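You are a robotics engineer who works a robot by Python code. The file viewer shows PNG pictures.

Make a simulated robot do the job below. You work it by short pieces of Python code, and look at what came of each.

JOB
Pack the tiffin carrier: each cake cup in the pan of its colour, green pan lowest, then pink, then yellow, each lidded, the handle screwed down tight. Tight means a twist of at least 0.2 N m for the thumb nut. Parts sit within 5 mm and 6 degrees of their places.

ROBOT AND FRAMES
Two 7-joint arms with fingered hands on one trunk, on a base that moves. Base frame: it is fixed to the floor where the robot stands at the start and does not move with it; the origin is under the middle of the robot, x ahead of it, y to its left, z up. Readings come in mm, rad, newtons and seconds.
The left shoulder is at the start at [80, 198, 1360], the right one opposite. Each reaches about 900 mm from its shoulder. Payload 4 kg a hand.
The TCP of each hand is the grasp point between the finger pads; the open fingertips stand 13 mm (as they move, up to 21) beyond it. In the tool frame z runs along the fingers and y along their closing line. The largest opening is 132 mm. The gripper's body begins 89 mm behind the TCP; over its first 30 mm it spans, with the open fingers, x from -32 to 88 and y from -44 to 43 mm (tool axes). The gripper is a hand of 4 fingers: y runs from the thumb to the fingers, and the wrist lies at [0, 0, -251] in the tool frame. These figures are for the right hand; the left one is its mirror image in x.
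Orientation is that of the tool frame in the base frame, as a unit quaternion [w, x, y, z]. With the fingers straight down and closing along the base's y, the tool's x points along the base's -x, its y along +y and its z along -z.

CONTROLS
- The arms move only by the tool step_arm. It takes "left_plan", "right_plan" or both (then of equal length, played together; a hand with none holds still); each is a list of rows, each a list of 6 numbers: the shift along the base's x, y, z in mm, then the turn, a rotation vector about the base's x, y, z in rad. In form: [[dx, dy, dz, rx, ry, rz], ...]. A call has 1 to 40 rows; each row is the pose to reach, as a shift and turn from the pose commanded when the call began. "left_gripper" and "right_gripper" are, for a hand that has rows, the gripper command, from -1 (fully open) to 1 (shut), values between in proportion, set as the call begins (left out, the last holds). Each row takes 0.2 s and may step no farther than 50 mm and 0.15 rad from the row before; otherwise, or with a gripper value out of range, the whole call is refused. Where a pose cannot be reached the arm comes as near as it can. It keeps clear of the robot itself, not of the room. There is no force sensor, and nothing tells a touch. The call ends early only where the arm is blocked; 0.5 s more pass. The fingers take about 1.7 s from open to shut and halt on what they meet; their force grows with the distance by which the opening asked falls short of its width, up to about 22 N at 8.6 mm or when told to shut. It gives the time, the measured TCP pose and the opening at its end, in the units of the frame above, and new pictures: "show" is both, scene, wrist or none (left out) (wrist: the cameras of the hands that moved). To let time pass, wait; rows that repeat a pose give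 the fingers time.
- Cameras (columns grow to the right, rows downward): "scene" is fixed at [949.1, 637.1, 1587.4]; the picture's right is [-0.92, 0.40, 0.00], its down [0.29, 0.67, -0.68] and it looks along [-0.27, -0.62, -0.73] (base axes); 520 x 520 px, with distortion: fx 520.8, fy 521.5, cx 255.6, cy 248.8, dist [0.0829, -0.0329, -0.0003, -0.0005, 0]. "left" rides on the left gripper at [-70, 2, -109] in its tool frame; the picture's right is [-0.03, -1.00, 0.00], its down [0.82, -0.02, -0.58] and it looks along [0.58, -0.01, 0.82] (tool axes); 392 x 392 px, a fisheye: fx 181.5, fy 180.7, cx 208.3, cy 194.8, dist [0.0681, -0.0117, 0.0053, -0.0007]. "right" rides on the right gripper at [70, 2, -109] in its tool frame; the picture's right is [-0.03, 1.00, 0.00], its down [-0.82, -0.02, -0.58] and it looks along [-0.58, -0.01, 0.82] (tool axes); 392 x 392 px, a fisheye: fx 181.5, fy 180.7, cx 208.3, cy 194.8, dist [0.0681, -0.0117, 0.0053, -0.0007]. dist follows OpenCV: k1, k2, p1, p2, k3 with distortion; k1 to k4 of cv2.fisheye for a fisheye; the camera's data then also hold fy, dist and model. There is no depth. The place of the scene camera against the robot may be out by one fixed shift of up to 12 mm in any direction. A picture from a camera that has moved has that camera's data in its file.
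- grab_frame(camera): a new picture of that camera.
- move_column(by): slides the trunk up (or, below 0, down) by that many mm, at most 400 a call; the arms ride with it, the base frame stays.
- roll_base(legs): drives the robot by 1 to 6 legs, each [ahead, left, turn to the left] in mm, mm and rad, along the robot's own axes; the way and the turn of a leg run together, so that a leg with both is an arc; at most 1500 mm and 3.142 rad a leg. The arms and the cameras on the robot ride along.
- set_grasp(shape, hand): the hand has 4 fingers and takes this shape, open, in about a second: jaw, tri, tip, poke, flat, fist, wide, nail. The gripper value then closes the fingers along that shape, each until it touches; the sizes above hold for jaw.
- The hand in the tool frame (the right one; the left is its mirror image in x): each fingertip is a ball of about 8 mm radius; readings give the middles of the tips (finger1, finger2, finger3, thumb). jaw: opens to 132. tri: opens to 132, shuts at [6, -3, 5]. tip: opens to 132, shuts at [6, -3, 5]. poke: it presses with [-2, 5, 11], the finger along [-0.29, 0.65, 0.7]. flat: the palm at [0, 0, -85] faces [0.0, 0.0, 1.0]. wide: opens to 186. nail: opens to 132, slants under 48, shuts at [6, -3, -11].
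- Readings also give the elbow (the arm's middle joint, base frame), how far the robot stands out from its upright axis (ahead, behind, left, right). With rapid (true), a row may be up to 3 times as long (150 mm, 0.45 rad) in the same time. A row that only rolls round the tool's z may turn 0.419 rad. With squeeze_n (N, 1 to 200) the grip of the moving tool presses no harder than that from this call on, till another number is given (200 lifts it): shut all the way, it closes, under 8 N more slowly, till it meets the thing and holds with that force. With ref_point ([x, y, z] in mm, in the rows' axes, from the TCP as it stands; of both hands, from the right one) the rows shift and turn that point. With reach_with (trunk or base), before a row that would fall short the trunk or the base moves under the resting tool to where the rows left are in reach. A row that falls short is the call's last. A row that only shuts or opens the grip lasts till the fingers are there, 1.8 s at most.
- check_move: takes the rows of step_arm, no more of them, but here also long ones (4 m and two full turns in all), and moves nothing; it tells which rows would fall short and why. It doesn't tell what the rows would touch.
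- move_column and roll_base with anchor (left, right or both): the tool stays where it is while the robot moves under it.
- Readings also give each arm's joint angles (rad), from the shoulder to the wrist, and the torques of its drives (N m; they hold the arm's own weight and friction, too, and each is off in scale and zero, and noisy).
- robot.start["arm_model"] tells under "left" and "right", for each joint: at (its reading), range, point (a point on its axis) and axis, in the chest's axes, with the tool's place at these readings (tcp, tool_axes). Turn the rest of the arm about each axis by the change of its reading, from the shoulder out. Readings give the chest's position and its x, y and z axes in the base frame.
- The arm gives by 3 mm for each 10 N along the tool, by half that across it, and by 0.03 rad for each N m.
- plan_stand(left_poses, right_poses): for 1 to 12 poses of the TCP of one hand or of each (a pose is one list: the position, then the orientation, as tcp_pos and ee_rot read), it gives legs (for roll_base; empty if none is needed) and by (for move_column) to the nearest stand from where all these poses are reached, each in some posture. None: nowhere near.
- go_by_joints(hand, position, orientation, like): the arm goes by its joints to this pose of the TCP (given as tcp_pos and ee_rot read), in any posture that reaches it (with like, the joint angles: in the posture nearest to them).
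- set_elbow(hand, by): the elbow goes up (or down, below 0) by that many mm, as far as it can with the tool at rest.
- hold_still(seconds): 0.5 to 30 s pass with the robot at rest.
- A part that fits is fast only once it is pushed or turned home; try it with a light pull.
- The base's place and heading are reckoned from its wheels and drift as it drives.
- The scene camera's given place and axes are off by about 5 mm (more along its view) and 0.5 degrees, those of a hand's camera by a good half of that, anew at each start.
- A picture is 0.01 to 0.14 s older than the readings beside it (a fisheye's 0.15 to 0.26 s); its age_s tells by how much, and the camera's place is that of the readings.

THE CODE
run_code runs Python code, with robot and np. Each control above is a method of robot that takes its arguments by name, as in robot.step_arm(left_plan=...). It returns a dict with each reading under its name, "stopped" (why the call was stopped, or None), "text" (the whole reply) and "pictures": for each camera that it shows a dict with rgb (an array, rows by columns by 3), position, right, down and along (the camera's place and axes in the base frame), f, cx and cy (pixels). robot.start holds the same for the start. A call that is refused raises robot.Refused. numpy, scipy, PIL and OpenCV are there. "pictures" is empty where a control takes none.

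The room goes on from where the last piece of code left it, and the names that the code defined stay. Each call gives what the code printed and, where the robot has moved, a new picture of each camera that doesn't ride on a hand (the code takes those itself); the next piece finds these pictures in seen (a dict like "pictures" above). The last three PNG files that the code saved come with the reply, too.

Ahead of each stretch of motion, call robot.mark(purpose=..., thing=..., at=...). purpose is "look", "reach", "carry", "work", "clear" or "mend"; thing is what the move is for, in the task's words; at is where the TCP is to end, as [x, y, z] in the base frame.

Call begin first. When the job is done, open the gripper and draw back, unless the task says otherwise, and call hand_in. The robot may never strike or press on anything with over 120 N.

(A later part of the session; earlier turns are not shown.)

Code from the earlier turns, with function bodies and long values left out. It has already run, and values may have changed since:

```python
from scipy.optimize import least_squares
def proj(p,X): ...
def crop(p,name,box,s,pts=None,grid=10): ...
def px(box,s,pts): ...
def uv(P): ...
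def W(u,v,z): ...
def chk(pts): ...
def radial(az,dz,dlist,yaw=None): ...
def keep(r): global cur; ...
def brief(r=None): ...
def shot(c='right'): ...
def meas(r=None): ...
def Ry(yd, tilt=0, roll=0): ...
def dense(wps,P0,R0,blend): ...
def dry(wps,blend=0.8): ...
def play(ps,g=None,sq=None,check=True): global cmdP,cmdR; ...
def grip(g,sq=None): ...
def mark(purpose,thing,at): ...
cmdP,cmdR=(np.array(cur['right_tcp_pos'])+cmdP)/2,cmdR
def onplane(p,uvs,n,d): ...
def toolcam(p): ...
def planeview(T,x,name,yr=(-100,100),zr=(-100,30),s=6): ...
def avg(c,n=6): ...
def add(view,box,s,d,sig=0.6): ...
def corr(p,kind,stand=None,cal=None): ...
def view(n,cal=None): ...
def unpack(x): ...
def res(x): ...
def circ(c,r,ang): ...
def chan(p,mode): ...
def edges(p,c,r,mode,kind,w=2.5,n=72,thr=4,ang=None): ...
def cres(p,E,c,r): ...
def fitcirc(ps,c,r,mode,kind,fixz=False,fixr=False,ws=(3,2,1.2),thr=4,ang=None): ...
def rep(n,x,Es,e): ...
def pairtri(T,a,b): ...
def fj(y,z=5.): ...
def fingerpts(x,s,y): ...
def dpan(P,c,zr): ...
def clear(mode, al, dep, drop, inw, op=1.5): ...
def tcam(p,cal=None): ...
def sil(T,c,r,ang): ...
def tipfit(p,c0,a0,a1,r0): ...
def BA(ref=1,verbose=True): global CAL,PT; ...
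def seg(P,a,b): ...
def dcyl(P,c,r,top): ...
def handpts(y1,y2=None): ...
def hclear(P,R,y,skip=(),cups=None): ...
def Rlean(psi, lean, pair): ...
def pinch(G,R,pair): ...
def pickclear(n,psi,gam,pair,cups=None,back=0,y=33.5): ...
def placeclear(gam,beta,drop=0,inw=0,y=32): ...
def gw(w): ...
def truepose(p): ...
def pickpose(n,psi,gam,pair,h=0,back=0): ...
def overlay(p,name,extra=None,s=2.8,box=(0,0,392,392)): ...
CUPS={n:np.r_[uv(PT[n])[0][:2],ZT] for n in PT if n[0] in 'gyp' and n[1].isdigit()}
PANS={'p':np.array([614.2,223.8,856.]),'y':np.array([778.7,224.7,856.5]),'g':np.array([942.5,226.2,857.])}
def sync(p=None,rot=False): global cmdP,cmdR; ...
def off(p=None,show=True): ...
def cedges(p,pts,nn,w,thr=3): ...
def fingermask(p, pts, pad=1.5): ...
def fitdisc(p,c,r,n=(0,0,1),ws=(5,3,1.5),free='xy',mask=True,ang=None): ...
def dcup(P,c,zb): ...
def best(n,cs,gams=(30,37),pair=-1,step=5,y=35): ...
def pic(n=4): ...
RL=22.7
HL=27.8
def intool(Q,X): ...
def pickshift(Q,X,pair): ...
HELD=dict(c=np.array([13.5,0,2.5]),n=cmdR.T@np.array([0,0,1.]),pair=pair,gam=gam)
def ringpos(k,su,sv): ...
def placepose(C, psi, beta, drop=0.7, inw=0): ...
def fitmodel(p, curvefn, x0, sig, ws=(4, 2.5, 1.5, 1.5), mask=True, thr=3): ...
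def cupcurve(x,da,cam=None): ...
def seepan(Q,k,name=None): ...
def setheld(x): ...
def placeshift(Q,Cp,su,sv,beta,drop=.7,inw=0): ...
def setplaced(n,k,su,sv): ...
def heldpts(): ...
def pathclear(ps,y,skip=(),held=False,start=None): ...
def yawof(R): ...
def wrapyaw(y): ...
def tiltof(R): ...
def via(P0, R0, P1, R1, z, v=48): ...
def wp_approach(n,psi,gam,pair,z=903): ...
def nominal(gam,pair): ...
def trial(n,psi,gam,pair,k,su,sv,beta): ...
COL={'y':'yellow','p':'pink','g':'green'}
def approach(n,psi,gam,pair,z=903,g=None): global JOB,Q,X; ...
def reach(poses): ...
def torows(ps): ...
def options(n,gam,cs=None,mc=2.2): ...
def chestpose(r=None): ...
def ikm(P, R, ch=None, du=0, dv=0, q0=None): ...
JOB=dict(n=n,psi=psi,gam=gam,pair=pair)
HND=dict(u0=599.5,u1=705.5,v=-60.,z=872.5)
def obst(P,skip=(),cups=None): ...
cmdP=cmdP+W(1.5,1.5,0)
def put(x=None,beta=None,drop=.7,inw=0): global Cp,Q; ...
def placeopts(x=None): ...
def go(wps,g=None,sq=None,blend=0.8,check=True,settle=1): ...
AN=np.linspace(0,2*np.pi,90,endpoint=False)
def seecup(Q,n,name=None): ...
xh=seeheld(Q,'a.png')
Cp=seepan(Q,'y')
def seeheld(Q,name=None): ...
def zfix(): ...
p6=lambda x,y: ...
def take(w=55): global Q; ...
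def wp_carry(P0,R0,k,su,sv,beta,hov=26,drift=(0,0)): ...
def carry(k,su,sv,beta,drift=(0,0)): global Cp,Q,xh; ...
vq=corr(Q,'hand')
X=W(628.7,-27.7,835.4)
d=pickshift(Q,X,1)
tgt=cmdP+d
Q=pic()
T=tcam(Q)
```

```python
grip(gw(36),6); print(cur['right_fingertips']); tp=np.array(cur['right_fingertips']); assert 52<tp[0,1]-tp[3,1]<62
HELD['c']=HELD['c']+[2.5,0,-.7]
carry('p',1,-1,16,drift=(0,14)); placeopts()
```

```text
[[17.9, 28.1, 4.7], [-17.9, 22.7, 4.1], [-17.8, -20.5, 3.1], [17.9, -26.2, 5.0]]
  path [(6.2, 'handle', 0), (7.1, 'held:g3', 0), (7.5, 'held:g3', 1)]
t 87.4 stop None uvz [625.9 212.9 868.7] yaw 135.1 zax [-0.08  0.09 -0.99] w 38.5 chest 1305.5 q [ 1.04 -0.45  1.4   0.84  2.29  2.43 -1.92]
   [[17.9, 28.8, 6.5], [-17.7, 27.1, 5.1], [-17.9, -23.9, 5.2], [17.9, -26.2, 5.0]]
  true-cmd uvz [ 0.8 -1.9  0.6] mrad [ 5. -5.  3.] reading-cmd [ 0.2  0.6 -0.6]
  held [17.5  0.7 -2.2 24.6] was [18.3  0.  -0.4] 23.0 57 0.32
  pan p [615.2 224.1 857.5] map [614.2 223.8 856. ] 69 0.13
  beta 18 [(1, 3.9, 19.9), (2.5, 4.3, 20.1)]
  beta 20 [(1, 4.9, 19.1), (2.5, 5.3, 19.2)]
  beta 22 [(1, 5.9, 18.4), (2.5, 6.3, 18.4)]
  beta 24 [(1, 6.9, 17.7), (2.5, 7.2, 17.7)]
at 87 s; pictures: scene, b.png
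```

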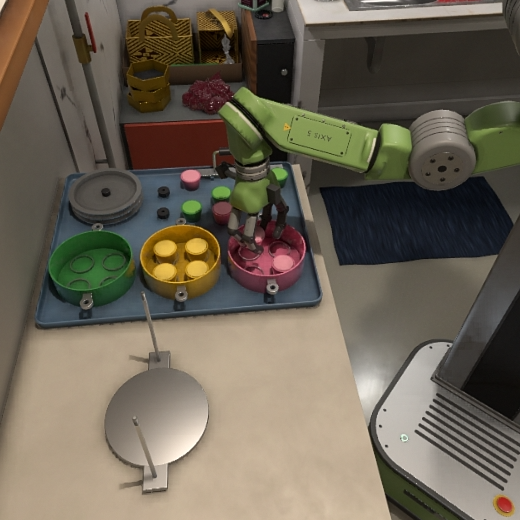

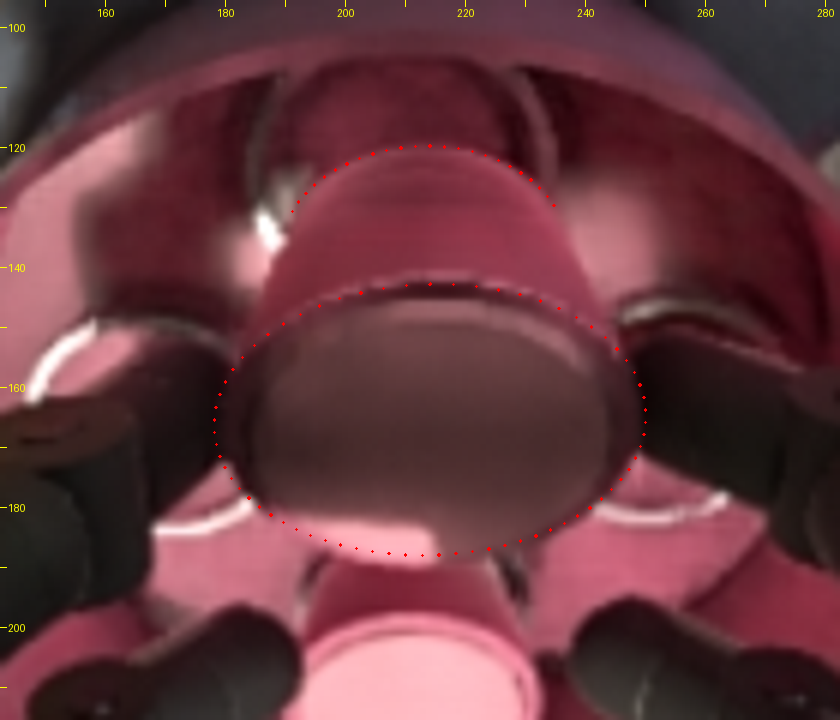

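```python
zfix(); put([17,.5,-1.2,23.5],17,.7,-.5)
for m in ('p3','p1'): print(m,best(m,CUPS,(39,),y=35.5))
trial('p3',130,39,-1,'p',1,1,21); trial('p1',125,39,-1,'p',1,1,21); trial('p1',65,39,-1,'p',1,1,21); trial('p1',-160,39,1,'p',-1,-1,22); trial('p3',130,39,1,'p',-1,-1,22)
```

```text
shift [  1.3   1.7 -26.8] clear (np.float64(3.2), 'panp')
   [[18.2, 28.2, 5.8], [-18.6, 22.3, 4.0], [-18.3, -19.3, 3.7], [17.9, -26.2, 5.0]]
  open [[18.2, 33.0, 5.4], [-18.2, 32.2, 4.6], [-18.0, -32.0, 5.5], [18.4, -31.9, 4.7]]
  pan p [614.8 225.4 856.5] map [614.2 223.8 856. ] 66 0.18
  cup p2 [644.8 196.  837.3] free z -0.4 n 74 res 0.24 map [645.1 195.1]
  off ring [-0.3  0.9 27.6]
p3 [(39, [(-125, 6.1), (-55, 6.0), (40, 2.1), (130, 8.5)])]
p1 [(39, [(-165, 14.5), (-135, 14.4), (-60, 4.9), (45, 14.5), (65, 12.4), (125, 4.6)])]
p3 130 39 -1 | every row is in reach | rows 10 19 | pick 8.5 appr (3.1, 'p2', 0) carry [(2.5, 'p2', 18), (4.5, 'panp', 18)] open (np.float64(1.5), 'panp')
p1 125 39 -1 | every row is in reach | rows 11 18 | pick 4.6 appr (2.6, 'p2', 0) carry [(2.5, 'p2', 17), (4.5, 'panp', 17)] open (np.float64(1.5), 'panp')
p1 65 39 -1 | every row is in reach | rows 15 14 | pick 12.4 appr (2.9, 'p2', 0) carry [(2.5, 'p2', 13), (4.5, 'panp', 13)] open (np.float64(1.5), 'panp')
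p1 -160 39 1 | right hand would fall short: row 3, 4, 5, 6, 7, 8 (row 3: joint 5 at its end (1 is at the shoulder); short by 65.0 mm and 0.489 rad; another posture o | rows 20 14 | pick -12.9 appr (2.8, 'p2', 0) carry [(-7.4, 'handle', 0), (-1.4, 'handle', 0)] open (np.float64(2.1), 'p2')
p3 130 39 1 | every row is in reach | rows 28 20 | pick 8.5 appr (2.9, 'p2', 0) carry [(2.1, 'p2', 19), (5.0, 'p2', 19)] open (np.float64(2.1), 'p2')
at 90 s; pictures: scene, c.png
```

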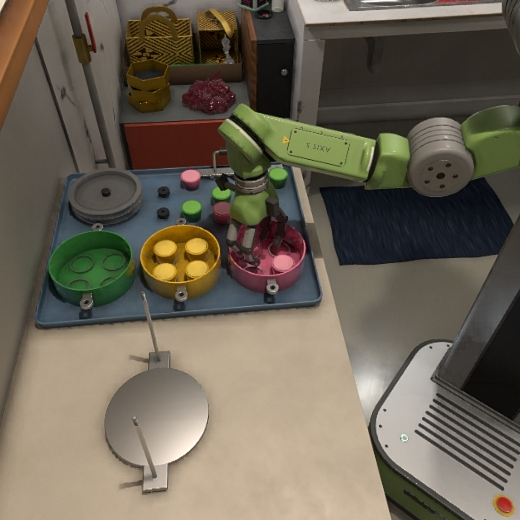

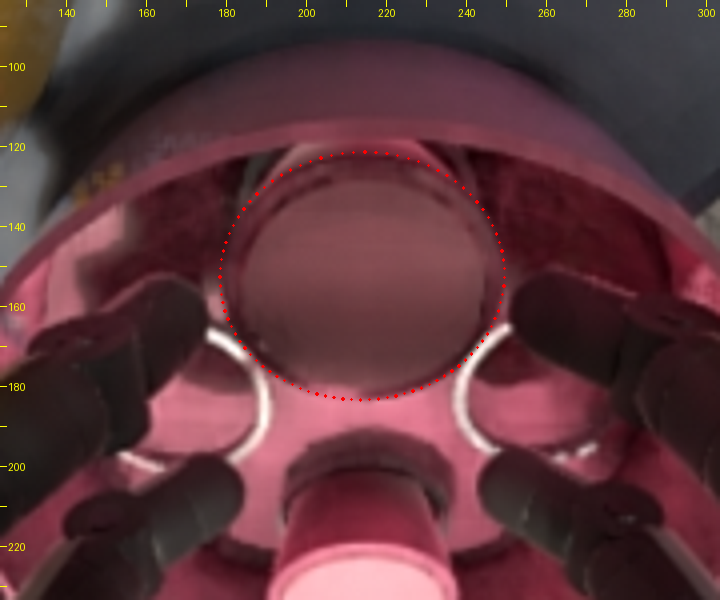

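```python
approach('p1',62,39,-1); take(); carry('p',1,1,21); placeopts()
S5=shot('scene'); crop(S5,'c.png',(210,190,330,310),7)
```

```text
t 93.6 stop None uvz [753.1 -36.9 863.6] yaw 62.1 zax [-0.3  -0.55 -0.78] w 48.7 chest 1306.9 q [ 1.12  0.85  0.2   0.36  1.86  1.9  -0.37]
  true-cmd uvz [-0.2  0.6 -0.5] mrad [2. 0. 2.] reading-cmd [-0.8  0.7 -0.9]
  cup p1 [760.4 -25.9 833.2] free z -2.7 n 89 res 0.21 map [758.9 -28. ]
  shift [  1.7   1.5 -20.9]
  dz seen -20.9 by command -20.0
  cup p1 [761.3 -26.7 835.1] free z 1.1 n 89 res 0.12 map [758.9 -28. ]
  in tool [-14.7  -0.1  -0. ] nominal [-14.5   0.    1.1] [[17.8, 35.3, 4.9], [-18.5, 34.9, 5.3], [-18.2, -34.5, 5.0], [18.7, -35.0, 4.8]]
  grip 35.9 [[17.7, 26.7, 4.2], [-18.3, 28.3, 6.2], [-18.0, -28.2, 4.2], [18.2, -27.0, 5.8]]
  path [(14.5, 'held:panp', 11), (14.5, 'held:panp', 11), (15.2, 'held:panp', 10)]
t 99.2 stop None uvz [626.7 235.5 872.6] yaw 45.2 zax [-0.22 -0.22 -0.95] w 34.9 chest 1322.6 q [ 0.78 -0.25  1.11  0.93  1.75  2.71 -0.42]
   [[17.7, 26.7, 4.2], [-17.9, 27.5, 5.7], [-18.0, -27.6, 6.2], [18.2, -27.0, 5.8]]
  true-cmd uvz [-0.1 -1.1 -1.9] mrad [-2.  1.  3.] reading-cmd [-0.5 -1.3 -1. ]
  held [-15.4  -0.3   1.1 -38. ] was [-14.5   0.    1.1] -39.0 52 0.11
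  pan p [614.3 225.6 859. ] map [614.2 223.8 856. ] 95 0.3
  beta 18 [(1, 0.4, 3.9), (2.5, 1.2, 5.0)]
  beta 20 [(1, 1.7, 3.0), (2.5, 2.3, 4.2)]
  beta 22 [(1, 3.0, 2.1), (2.5, 3.4, 3.3)]
  beta 24 [(1, 4.2, 1.1), (2.5, 4.5, 2.5)]
at 99 s; pictures: scene, a.png, b.png, c.png
```

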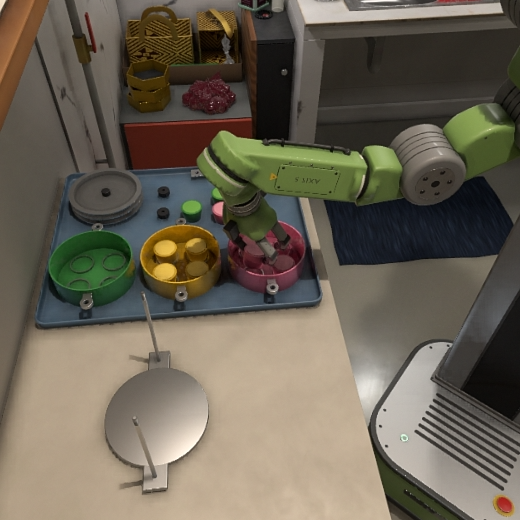

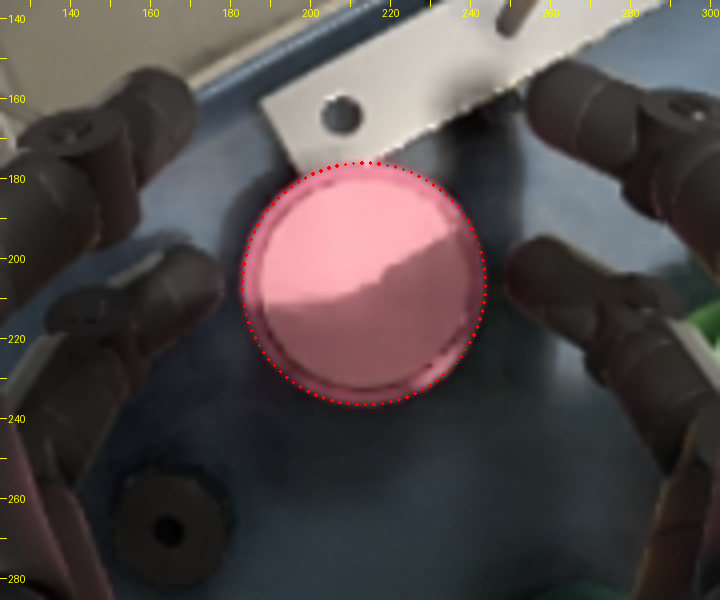

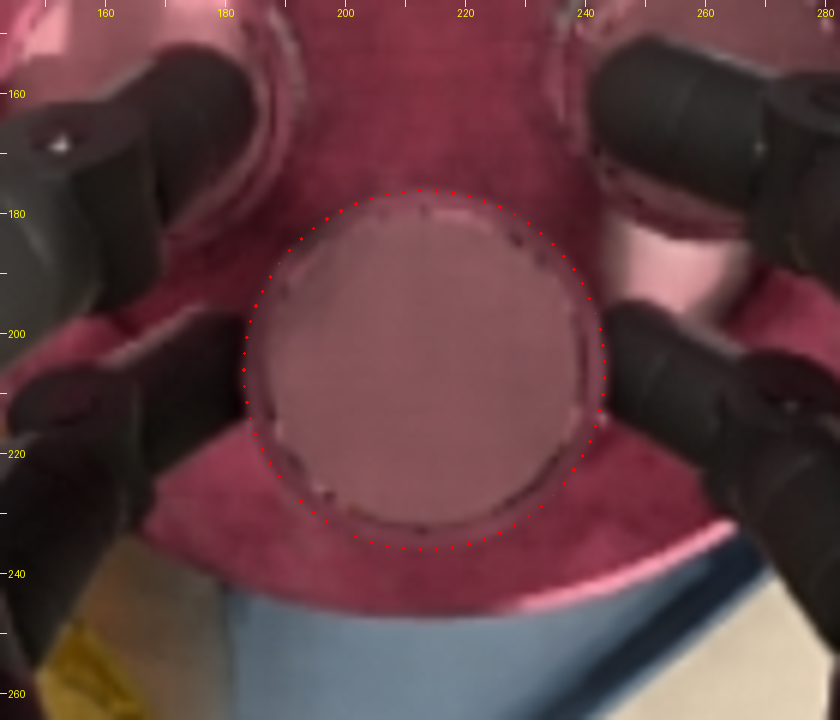

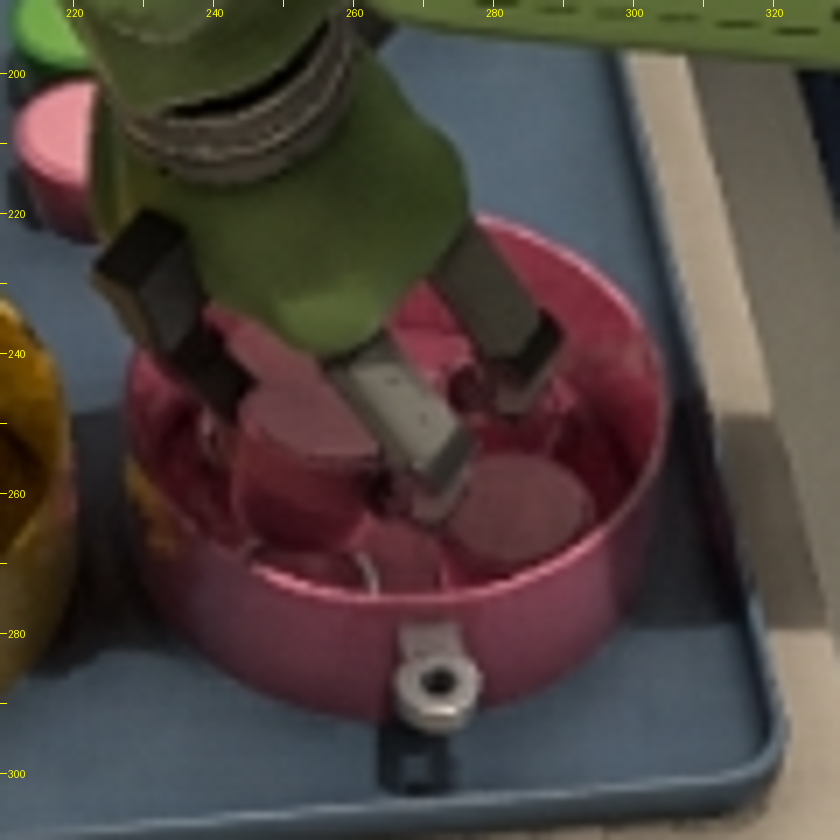

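```python
zfix(); print(Cp[2]); put([-15.3,-.3,1.1,-39],21,.4,-.9)
crop(Q,'a.png',(150,150,280,275),6)
```

```text
856.130276858013
  shift [  0.1   3.2 -24.1] clear (np.float64(1.2), 'panp')
   [[17.7, 26.7, 4.2], [-18.5, 27.3, 4.9], [-18.4, -26.7, 5.3], [18.2, -27.0, 5.8]]
  open [[18.8, 32.3, 4.8], [-18.0, 30.8, 4.7], [-18.7, -31.4, 4.9], [18.0, -33.4, 6.2]]
  pan p [614.9 225.8 858. ] map [614.2 223.8 856. ] 94 0.25
  cup p1 [643.1 252.8 835.1] free z -7.7 n 56 res 0.52 map [645.2 256.1]
  off ring [-2.1 -3.3 23.9]
at 102 s; pictures: scene, c.png, a.png
```

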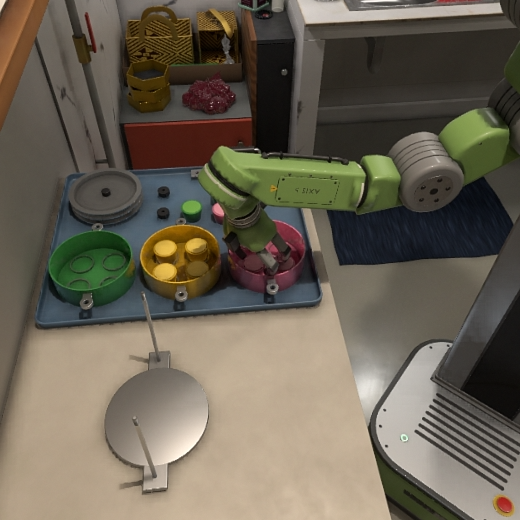

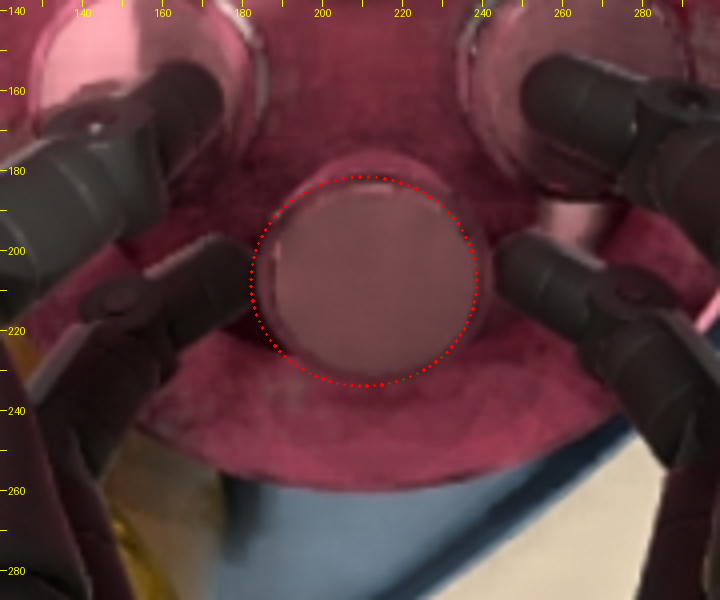

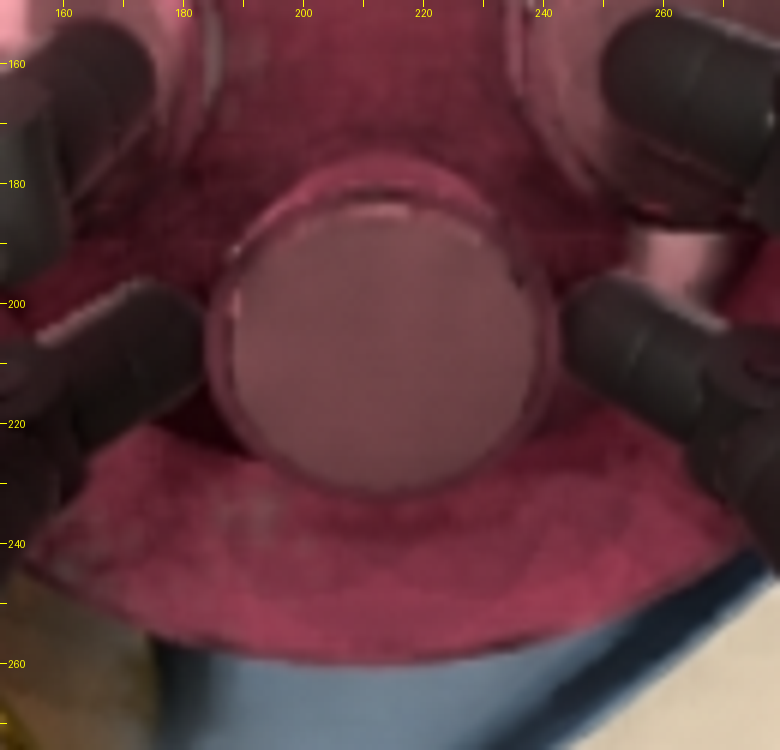

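```python
T=tcam(Q); Pc,Rc=truepose(Q); off(Q)
E1=px((150,150),6,[(207,335),(225,262),(290,203),(380,180),(470,203),(535,265),(558,338),(535,415),(470,475),(380,497),(290,475),(228,412)])
E2=px((150,150),6,[(290,180),(335,158),(380,152),(425,160),(470,182)])
def mfit(T,E1,E2,x0):
    def f(x):
        c=x[:3]; t=np.radians(x[3]); n=np.array([-np.sin(t),0,-np.cos(t)]); out=[]
        for E,cc,r in ((E1,c,RL),(E2,c-HL*n,17.4)):
            out.append(np.linalg.norm(onplane(T,E,n,n@cc)-cc,axis=1)-r)
        return np.concatenate(out)
    o=least_squares(f,x0); return o.x,np.abs(o.fun).max()
x,er=mfit(T,E1,E2,[-19,0,3,-18]); t=np.radians(x[3]); nn=Rc@np.array([-np.sin(t),0,-np.cos(t)]); L=Rc@x[:3]+Pc
print(x,er,'axis',uv(nn),'lip',uv(L),'foot',uv(L-HL*nn),'ring',uv(Cp+W(30.3,30.3,-46.8)))
vq=corr(Q,'hand')
for zz in (812,814,816):
    xx,k,e,cv=fitdisc(vq,W(584,193.5,zz),21,free='xyr',ws=(4,2,1.5)); print(zz,uv(xx[:3]),xx[3],k,e)
overlay(vq,'a.png'); crop(avg('scene'),'b.png',(220,205,320,305),9)
```

```text
true-cmd uvz [ 0.1  0.5 -0.9] mrad [0. 1. 4.] reading-cmd [ 0.8 -0.1 -1. ]
[-17.4   -0.44   1.5  -10.33] 0.7737306382207407 axis [[0.09 0.09 0.99]] lip [[638.97 251.55 841.86]] foot [[636.34 248.92 814.31]] ring [[645.2  256.12 811.2 ]]
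812 [[584.19 193.69 812.  ]] 20.16219770293151 88 0.1
814 [[584.45 193.96 814.  ]] 19.90844540442409 88 0.1
816 [[584.7  194.23 816.  ]] 19.652893276392017 88 0.1
scene frame noise 1.0939332411299592 [[949.1, 637.2, 1587.4], [949.1, 637.2, 1587.4]]
at 102 s; pictures: a.png, b.png
```

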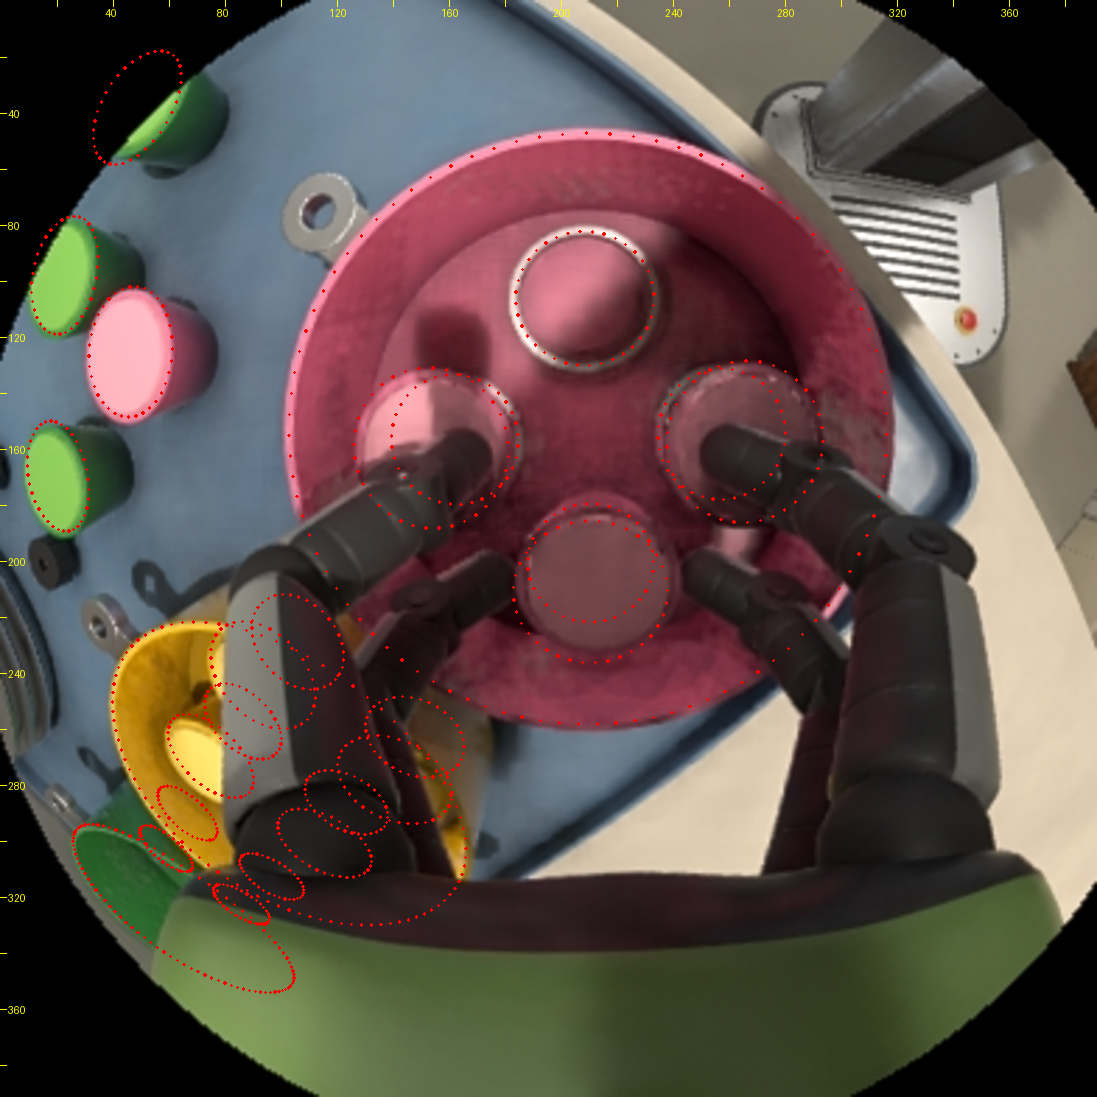

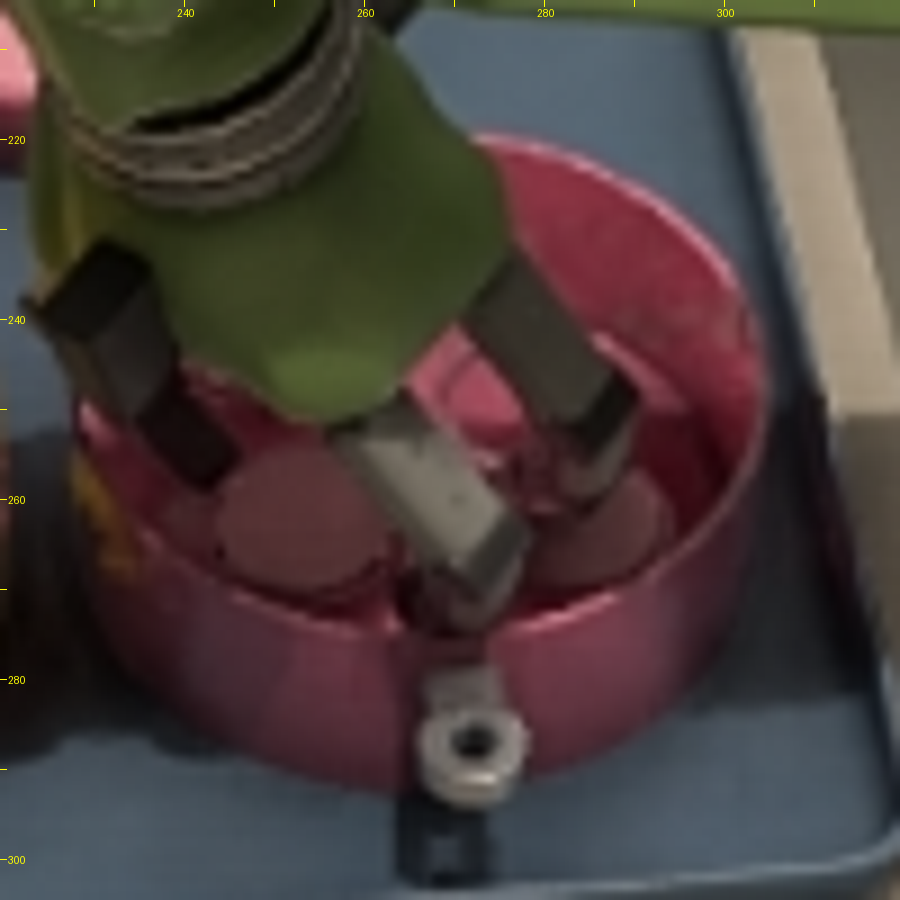

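```python
keep(robot.hold_still(seconds=0.5)); print(cur['right_fingertips'])
Q=pic(); vq=corr(Q,'hand'); Cp=seepan(Q,'p'); c=W(644.7,254.8,837.3)
crop(Q,'a.png',(150,150,280,275),6,proj(vq,circ(c,RL,AN[::2])))
S5=avg('scene'); crop(S5,'b.png',(220,205,320,305),7,proj(corr(S5,'scene'),circ(W(644.5,254.1,837),RL,AN[::3])))
```

```text
[[18.8, 32.3, 4.8], [-18.6, 32.5, 6.1], [-18.0, -32.8, 4.9], [18.0, -33.4, 6.2]]
  pan p [614.6 226.5 857.9] map [614.2 223.8 856. ] 91 0.15
scene frame noise 1.0947810044390769 [[949.1, 637.2, 1587.4], [949.1, 637.2, 1587.4]]
at 102 s; pictures: scene, a.png, b.png
```

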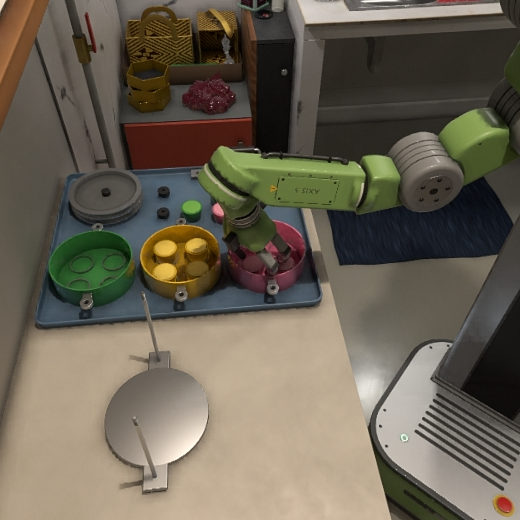

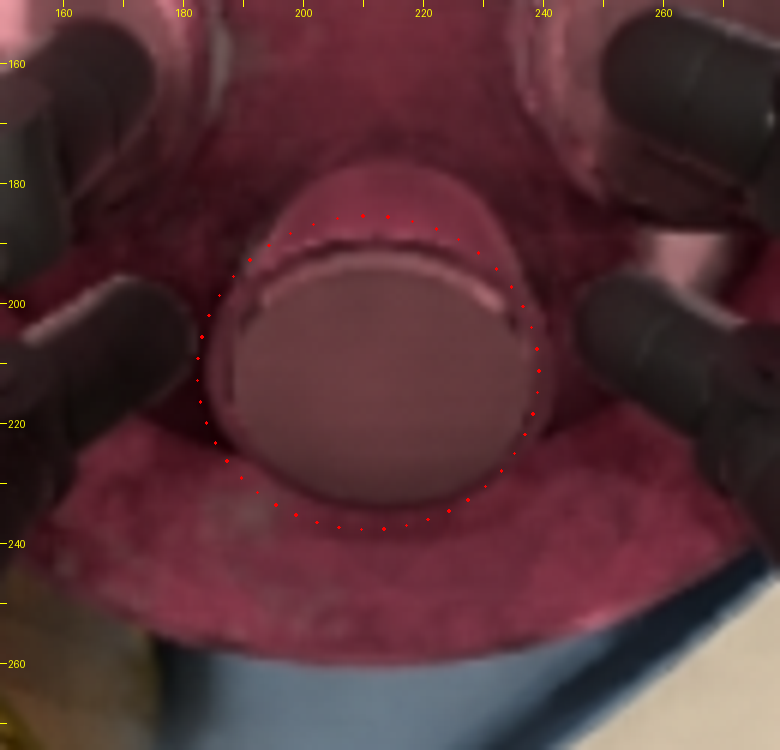

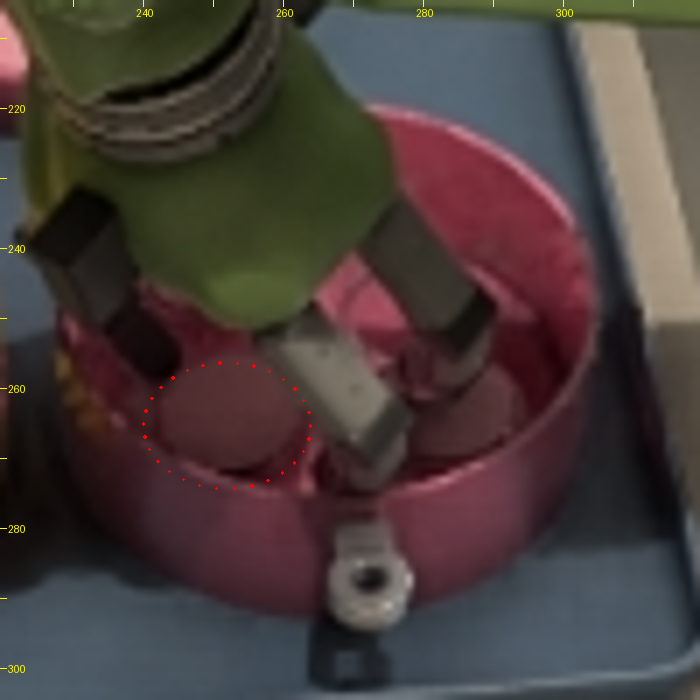

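```python
T=tcam(Q); Pc,Rc=truepose(Q); off(Q)
E1=px((150,150),6,[(206,370),(225,305),(290,255),(380,236),(470,255),(535,310),(553,370),(530,435),(465,490),(380,509),(295,490),(230,440)])
E2=px((150,150),6,[(290,205),(330,172),(385,158),(440,168),(485,200)])
x,er=mfit(T,E1,E2,[-22,0,3,-5]); t=np.radians(x[3]); nn=Rc@np.array([-np.sin(t),0,-np.cos(t)]); L=Rc@x[:3]+Pc
print(x,er,'axis',uv(nn),'lip',uv(L),'foot',uv(L-HL*nn))
xx,k,e,cv=fitdisc(vq,W(584,193.5,815),20,free='xyr',ws=(4,2,1.5)); print('empty ring',uv(xx[:3]),xx[3])
print('tips',uv(np.array(cur['right_fingertips'])@Rc.T+Pc))
crop(Q,'a.png',(170,65,250,145),10)
```

```text
true-cmd uvz [ 0.1  0.5 -0.9] mrad [1. 1. 5.] reading-cmd [ 0.8 -0.1 -1. ]
[-21.86  -0.41  -0.01  -0.56] 1.2480864996353311 axis [[0.21 0.21 0.95]] lip [[642.31 255.   841.92]] foot [[636.42 249.1  815.4 ]]
empty ring [[584.36 194.69 815.  ]] 19.755057176658944
tips [[590.82 249.5  849.96]
 [615.42 274.63 837.15]
 [661.66 228.52 838.41]
 [637.71 203.49 848.31]]
at 102 s; pictures: a.png
```

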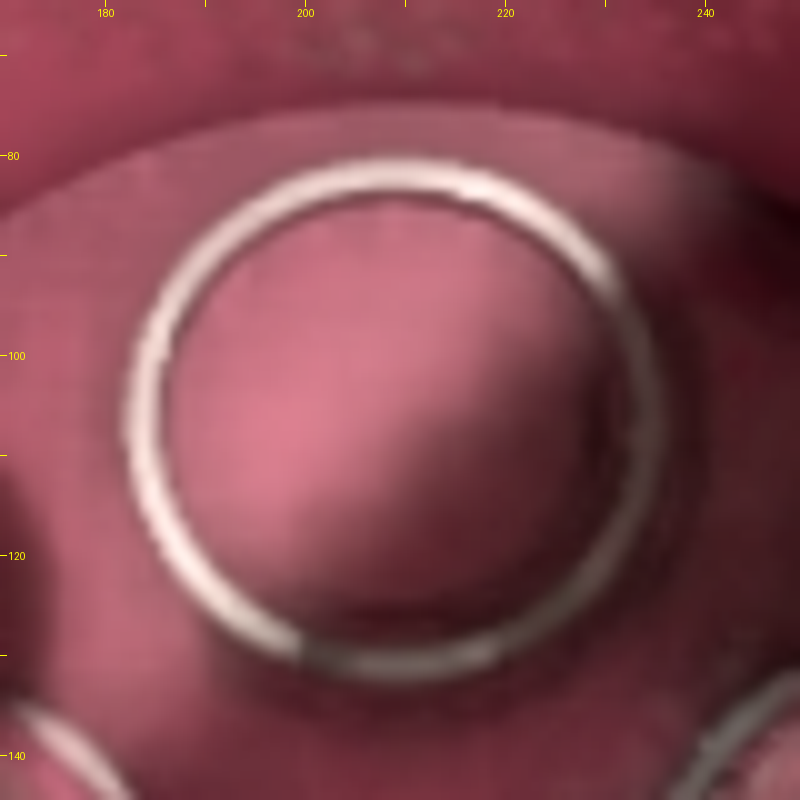

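```python
e=W(.7071,.7071,0)
mark('mend','pink cake cup',cmdP+7*e)
go([(cmdP-3*e-.4*cmdR[:,1],None,6)],blend=.2,settle=0)
grip(gw(28),9); print(cur['right_fingertips'])
p0_=cmdP.copy(); play([(p0_+1.5*e+[0,0,1.5],cmdR),(p0_+6*e+[0,0,1.8],cmdR),(p0_+9.7*e+[0,0,1.2],cmdR),(p0_+9.7*e,cmdR),(p0_+9.7*e,cmdR)])
print(cur['right_fingertips']); Q=pic(); off(Q); vq=corr(Q,'hand'); xx,k,er,cv=fitdisc(vq,W(584,193.5,815),20,free='xy',ws=(4,2,1.5)); print('empty ring',uv(xx[:3]))
crop(Q,'a.png',(150,150,280,275),6,proj(vq,circ(xx[:3]+W(60.6,60.6,0),19.75,AN[::2])))
```

```text
[[18.0, 19.1, 4.8], [-18.3, 27.1, 5.8], [-18.1, -27.4, 6.6], [18.4, -20.4, 4.7]]
[[18.1, 21.9, 5.1], [-17.9, 25.5, 6.9], [-17.9, -24.9, 5.9], [18.1, -22.4, 5.2]]
  true-cmd uvz [0.4 0.8 0.7] mrad [-1.  1.  3.] reading-cmd [ 0.6 -0.2  1.8]
empty ring [[585.39 196.28 815.  ]]
at 106 s; pictures: scene, a.png
```

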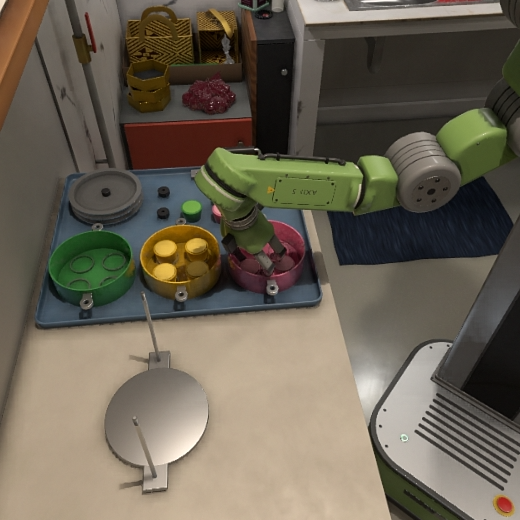

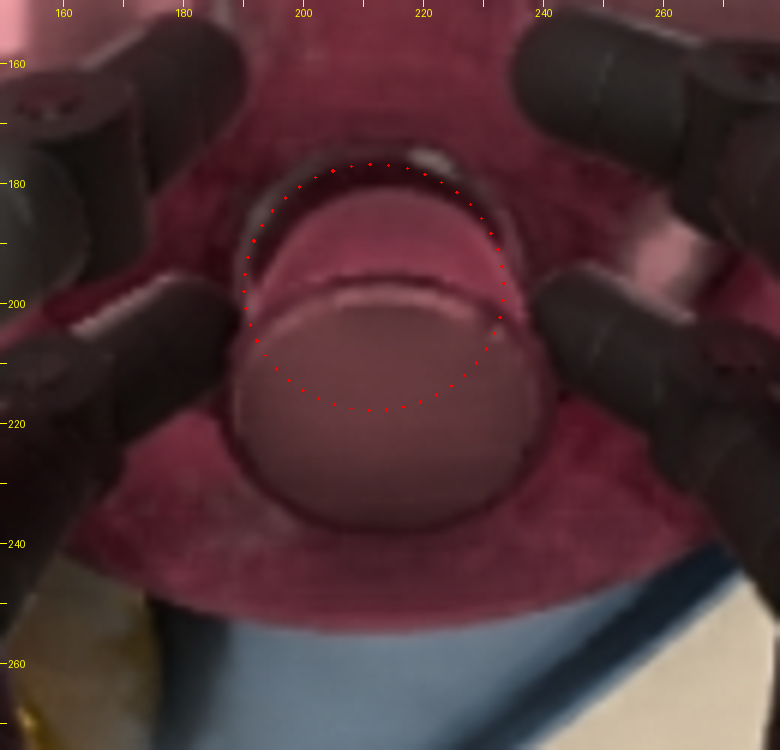

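```python
mark('clear','pink cake cup',cmdP+[0,0,50])
play([(cmdP,cmdR)]*6,gw(47),200,False); print(cur['right_fingertips'])
Q=pic(); off(Q); vq=corr(Q,'hand'); xx,k,er,cv=fitdisc(vq,W(585,196,815),20,free='xy',ws=(5,3,1.5)); print('empty ring',uv(xx[:3])); Cp=seepan(Q,'p')
crop(Q,'a.png',(150,150,280,275),6,proj(vq,circ(xx[:3]+W(60.6,60.6,23),RL,AN[::2])))
```

```text
[[17.7, 31.8, 5.1], [-17.7, 30.8, 4.7], [-17.6, -30.6, 5.3], [18.2, -32.0, 5.7]]
  true-cmd uvz [0.3 0.8 1.2] mrad [ 0. -1.  3.] reading-cmd [ 0.5 -0.1  2.2]
empty ring [[586.12 197.66 815.  ]]
  pan p [616.3 228.8 857.7] map [614.2 223.8 856. ] 80 0.16
at 108 s; pictures: scene, a.png
```

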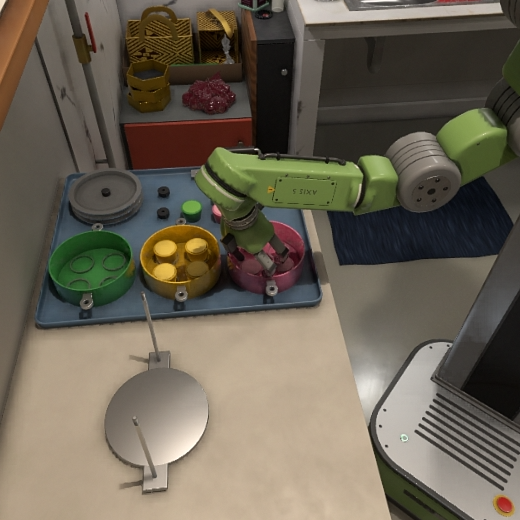

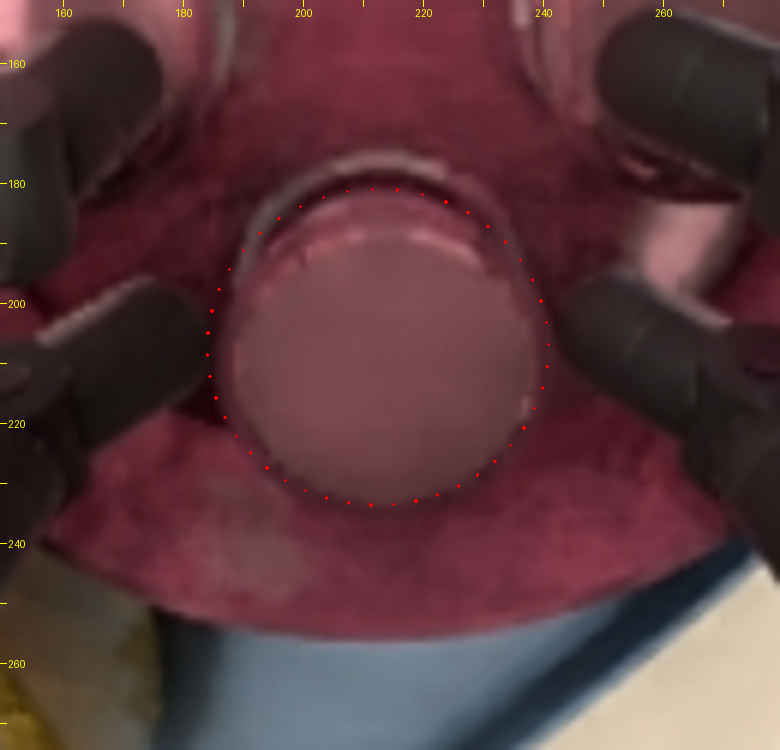

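```python
PANS['p'][:2]=(616.3,227.5)
for m,su,sv in (('p4',-1,1),('p2',1,-1),('p1',1,1)): setplaced(m,'p',su,sv)
play([(cmdP-1.5*e,cmdR),(cmdP-2.5*e+[0,0,.5],cmdR),(cmdP-2.5*e+[0,0,2],cmdR)],gw(50)); print(cur['right_fingertips'])
tp=np.array(cur['right_fingertips']); assert tp[1,1]-tp[2,1]>63
def approach(n,psi,gam,pair,z=903,g=None,mc=1):
    global JOB,Q,X
    JOB=dict(n=n,psi=psi,gam=gam,pair=pair); w=wp_approach(n,psi,gam,pair,z); c=pathclear(dense(w,cmdP,cmdR,.8),32.5); print('  path',c); assert c[0][0]>mc,c
    mark('reach',COL[n[0]]+' cake cup',pickpose(n,psi,gam,pair)[0]); go(w,g=g); brief(); Q=pic(); off(Q)
    X=seecup(Q,n,'a.png'); print('  shift',uv(pickshift(Q,X,pair))[0].round(1))
approach('p3',130,39,1,mc=0)
S5=avg('scene'); sc=corr(S5,'scene')
x,Es,er=fitcirc([sc],W(616,227,856),73.4,'lum','ridge',fixz=True,fixr=True); print(uv(x[:3]),uv(fitcirc([view('S')],W(614,224,856),73.4,'lum','ridge',fixz=True,fixr=True)[0][:3]))
crop(S5,'b.png',(220,205,320,305),8,proj(sc,np.concatenate([circ(W(*CUPS[m][:2],CUPS[m][2]+HL),RL,AN[::3]) for m in ('p1','p2','p4')])))
```

```text
[[18.6, 32.0, 5.5], [-17.8, 35.0, 4.9], [-18.2, -34.9, 5.2], [17.7, -33.9, 5.9]]
  path [(6.2, 'panp', 0), (9.1, 'p3', 17), (11.3, 'panp', 0)]
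t 113.3 stop None uvz [698.8  75.7 864.3] yaw -49.8 zax [ 0.4  -0.48 -0.78] w 49.7 chest 1322.6 q [ 1.04 -0.11  0.24  1.77  2.26  1.61  1.71]
  true-cmd uvz [-2.1 -1.2 -0.4] mrad [1. 5. 2.] reading-cmd [-0.1 -2.7 -0.2]
  cup p3 [692.8  87.9 835.9] free z 1.7 n 78 res 0.43 map [691.9  86.7]
  shift [  3.1   2.4 -18.3]
scene frame noise 1.093155269194238 [[949.1, 637.2, 1587.4], [949.1, 637.2, 1587.4]]
[[616.21 228.02 856.  ]] [[614.31 224.06 856.  ]]
at 113 s; pictures: scene, a.png, b.png
```

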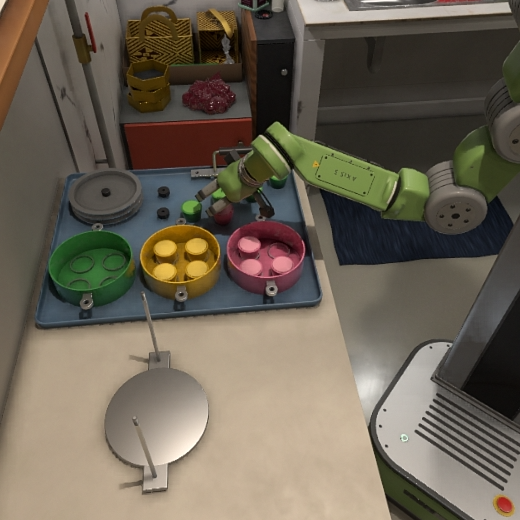

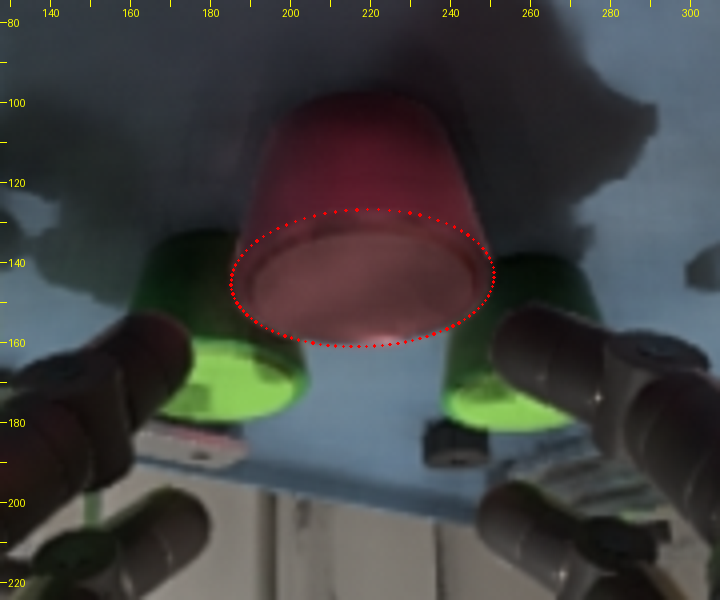

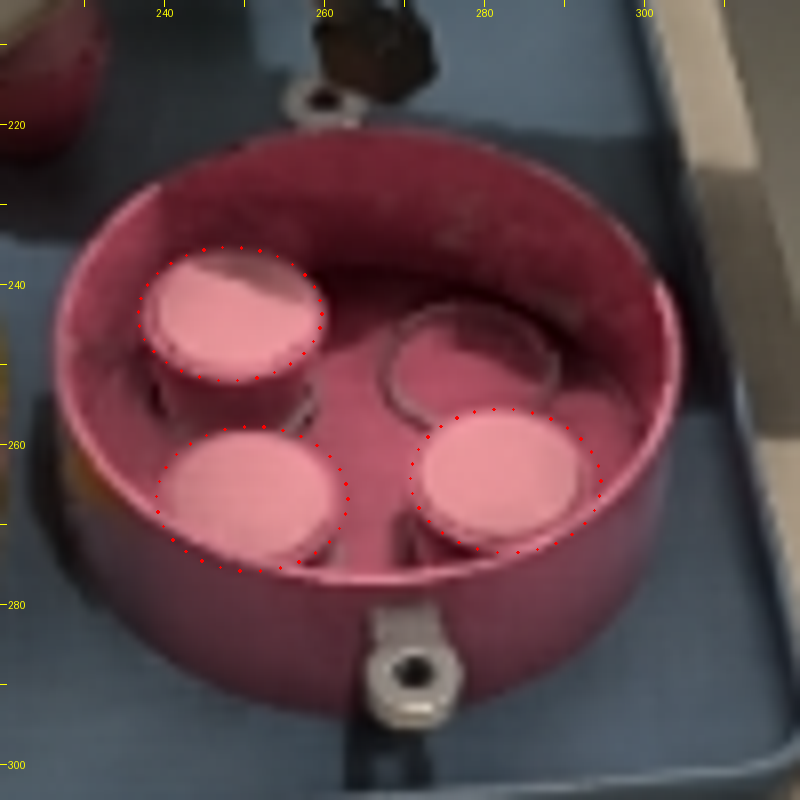

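```python
PANS['p'][:2]=(616.1,227.7)
take(); carry('p',-1,-1,22); placeopts()
```

```text
dz seen -18.3 by command -20.0
  cup p3 [692.2  89.4 832.9] free z -2.2 n 74 res 0.24 map [691.9  86.7]
  in tool [16.7 -1.2  0.8] nominal [14.5  0.   1.1] [[17.7, 35.1, 4.9], [-17.8, 35.3, 5.3], [-18.2, -34.2, 5.2], [17.4, -34.6, 5.0]]
  grip 35.9 [[18.0, 27.9, 5.0], [-17.7, 16.7, 2.6], [-18.4, -17.0, 3.2], [18.1, -26.7, 5.2]]
  path [(9.1, 'g2', 0), (10.4, 'held:g2', 0), (10.7, 'g2', 0)]
t 119.9 stop None uvz [602.5 217.9 875.9] yaw 44.7 zax [ 0.21  0.21 -0.96] w 38.3 chest 1322.6 q [ 1.19 -0.38  0.64  1.77  2.5   2.42 -0.4 ]
   [[18.2, 28.6, 5.1], [-18.5, 24.8, 5.0], [-18.1, -24.5, 5.3], [17.9, -28.2, 5.2]]
  true-cmd uvz [-1.1  1.   1.2] mrad [ 3.  1. -4.] reading-cmd [-1.1  2.7  2.4]
  held [16.3  0.6  0.5 40.6] was [14.5  0.   1.1] 39.0 58 0.23
  pan p [616.8 228.1 857.1] map [616.1 227.7 856. ] 65 0.21
  beta 18 [(1, 0.1, 3.8), (2.5, 0.7, 3.9)]
  beta 20 [(1, 1.3, 2.9), (2.5, 2.0, 3.0)]
  beta 22 [(1, 2.6, 2.0), (2.5, 3.2, 2.2)]
  beta 24 [(1, 3.8, 1.1), (2.5, 4.3, 1.4)]
at 120 s; pictures: scene, a.png, b.png
```

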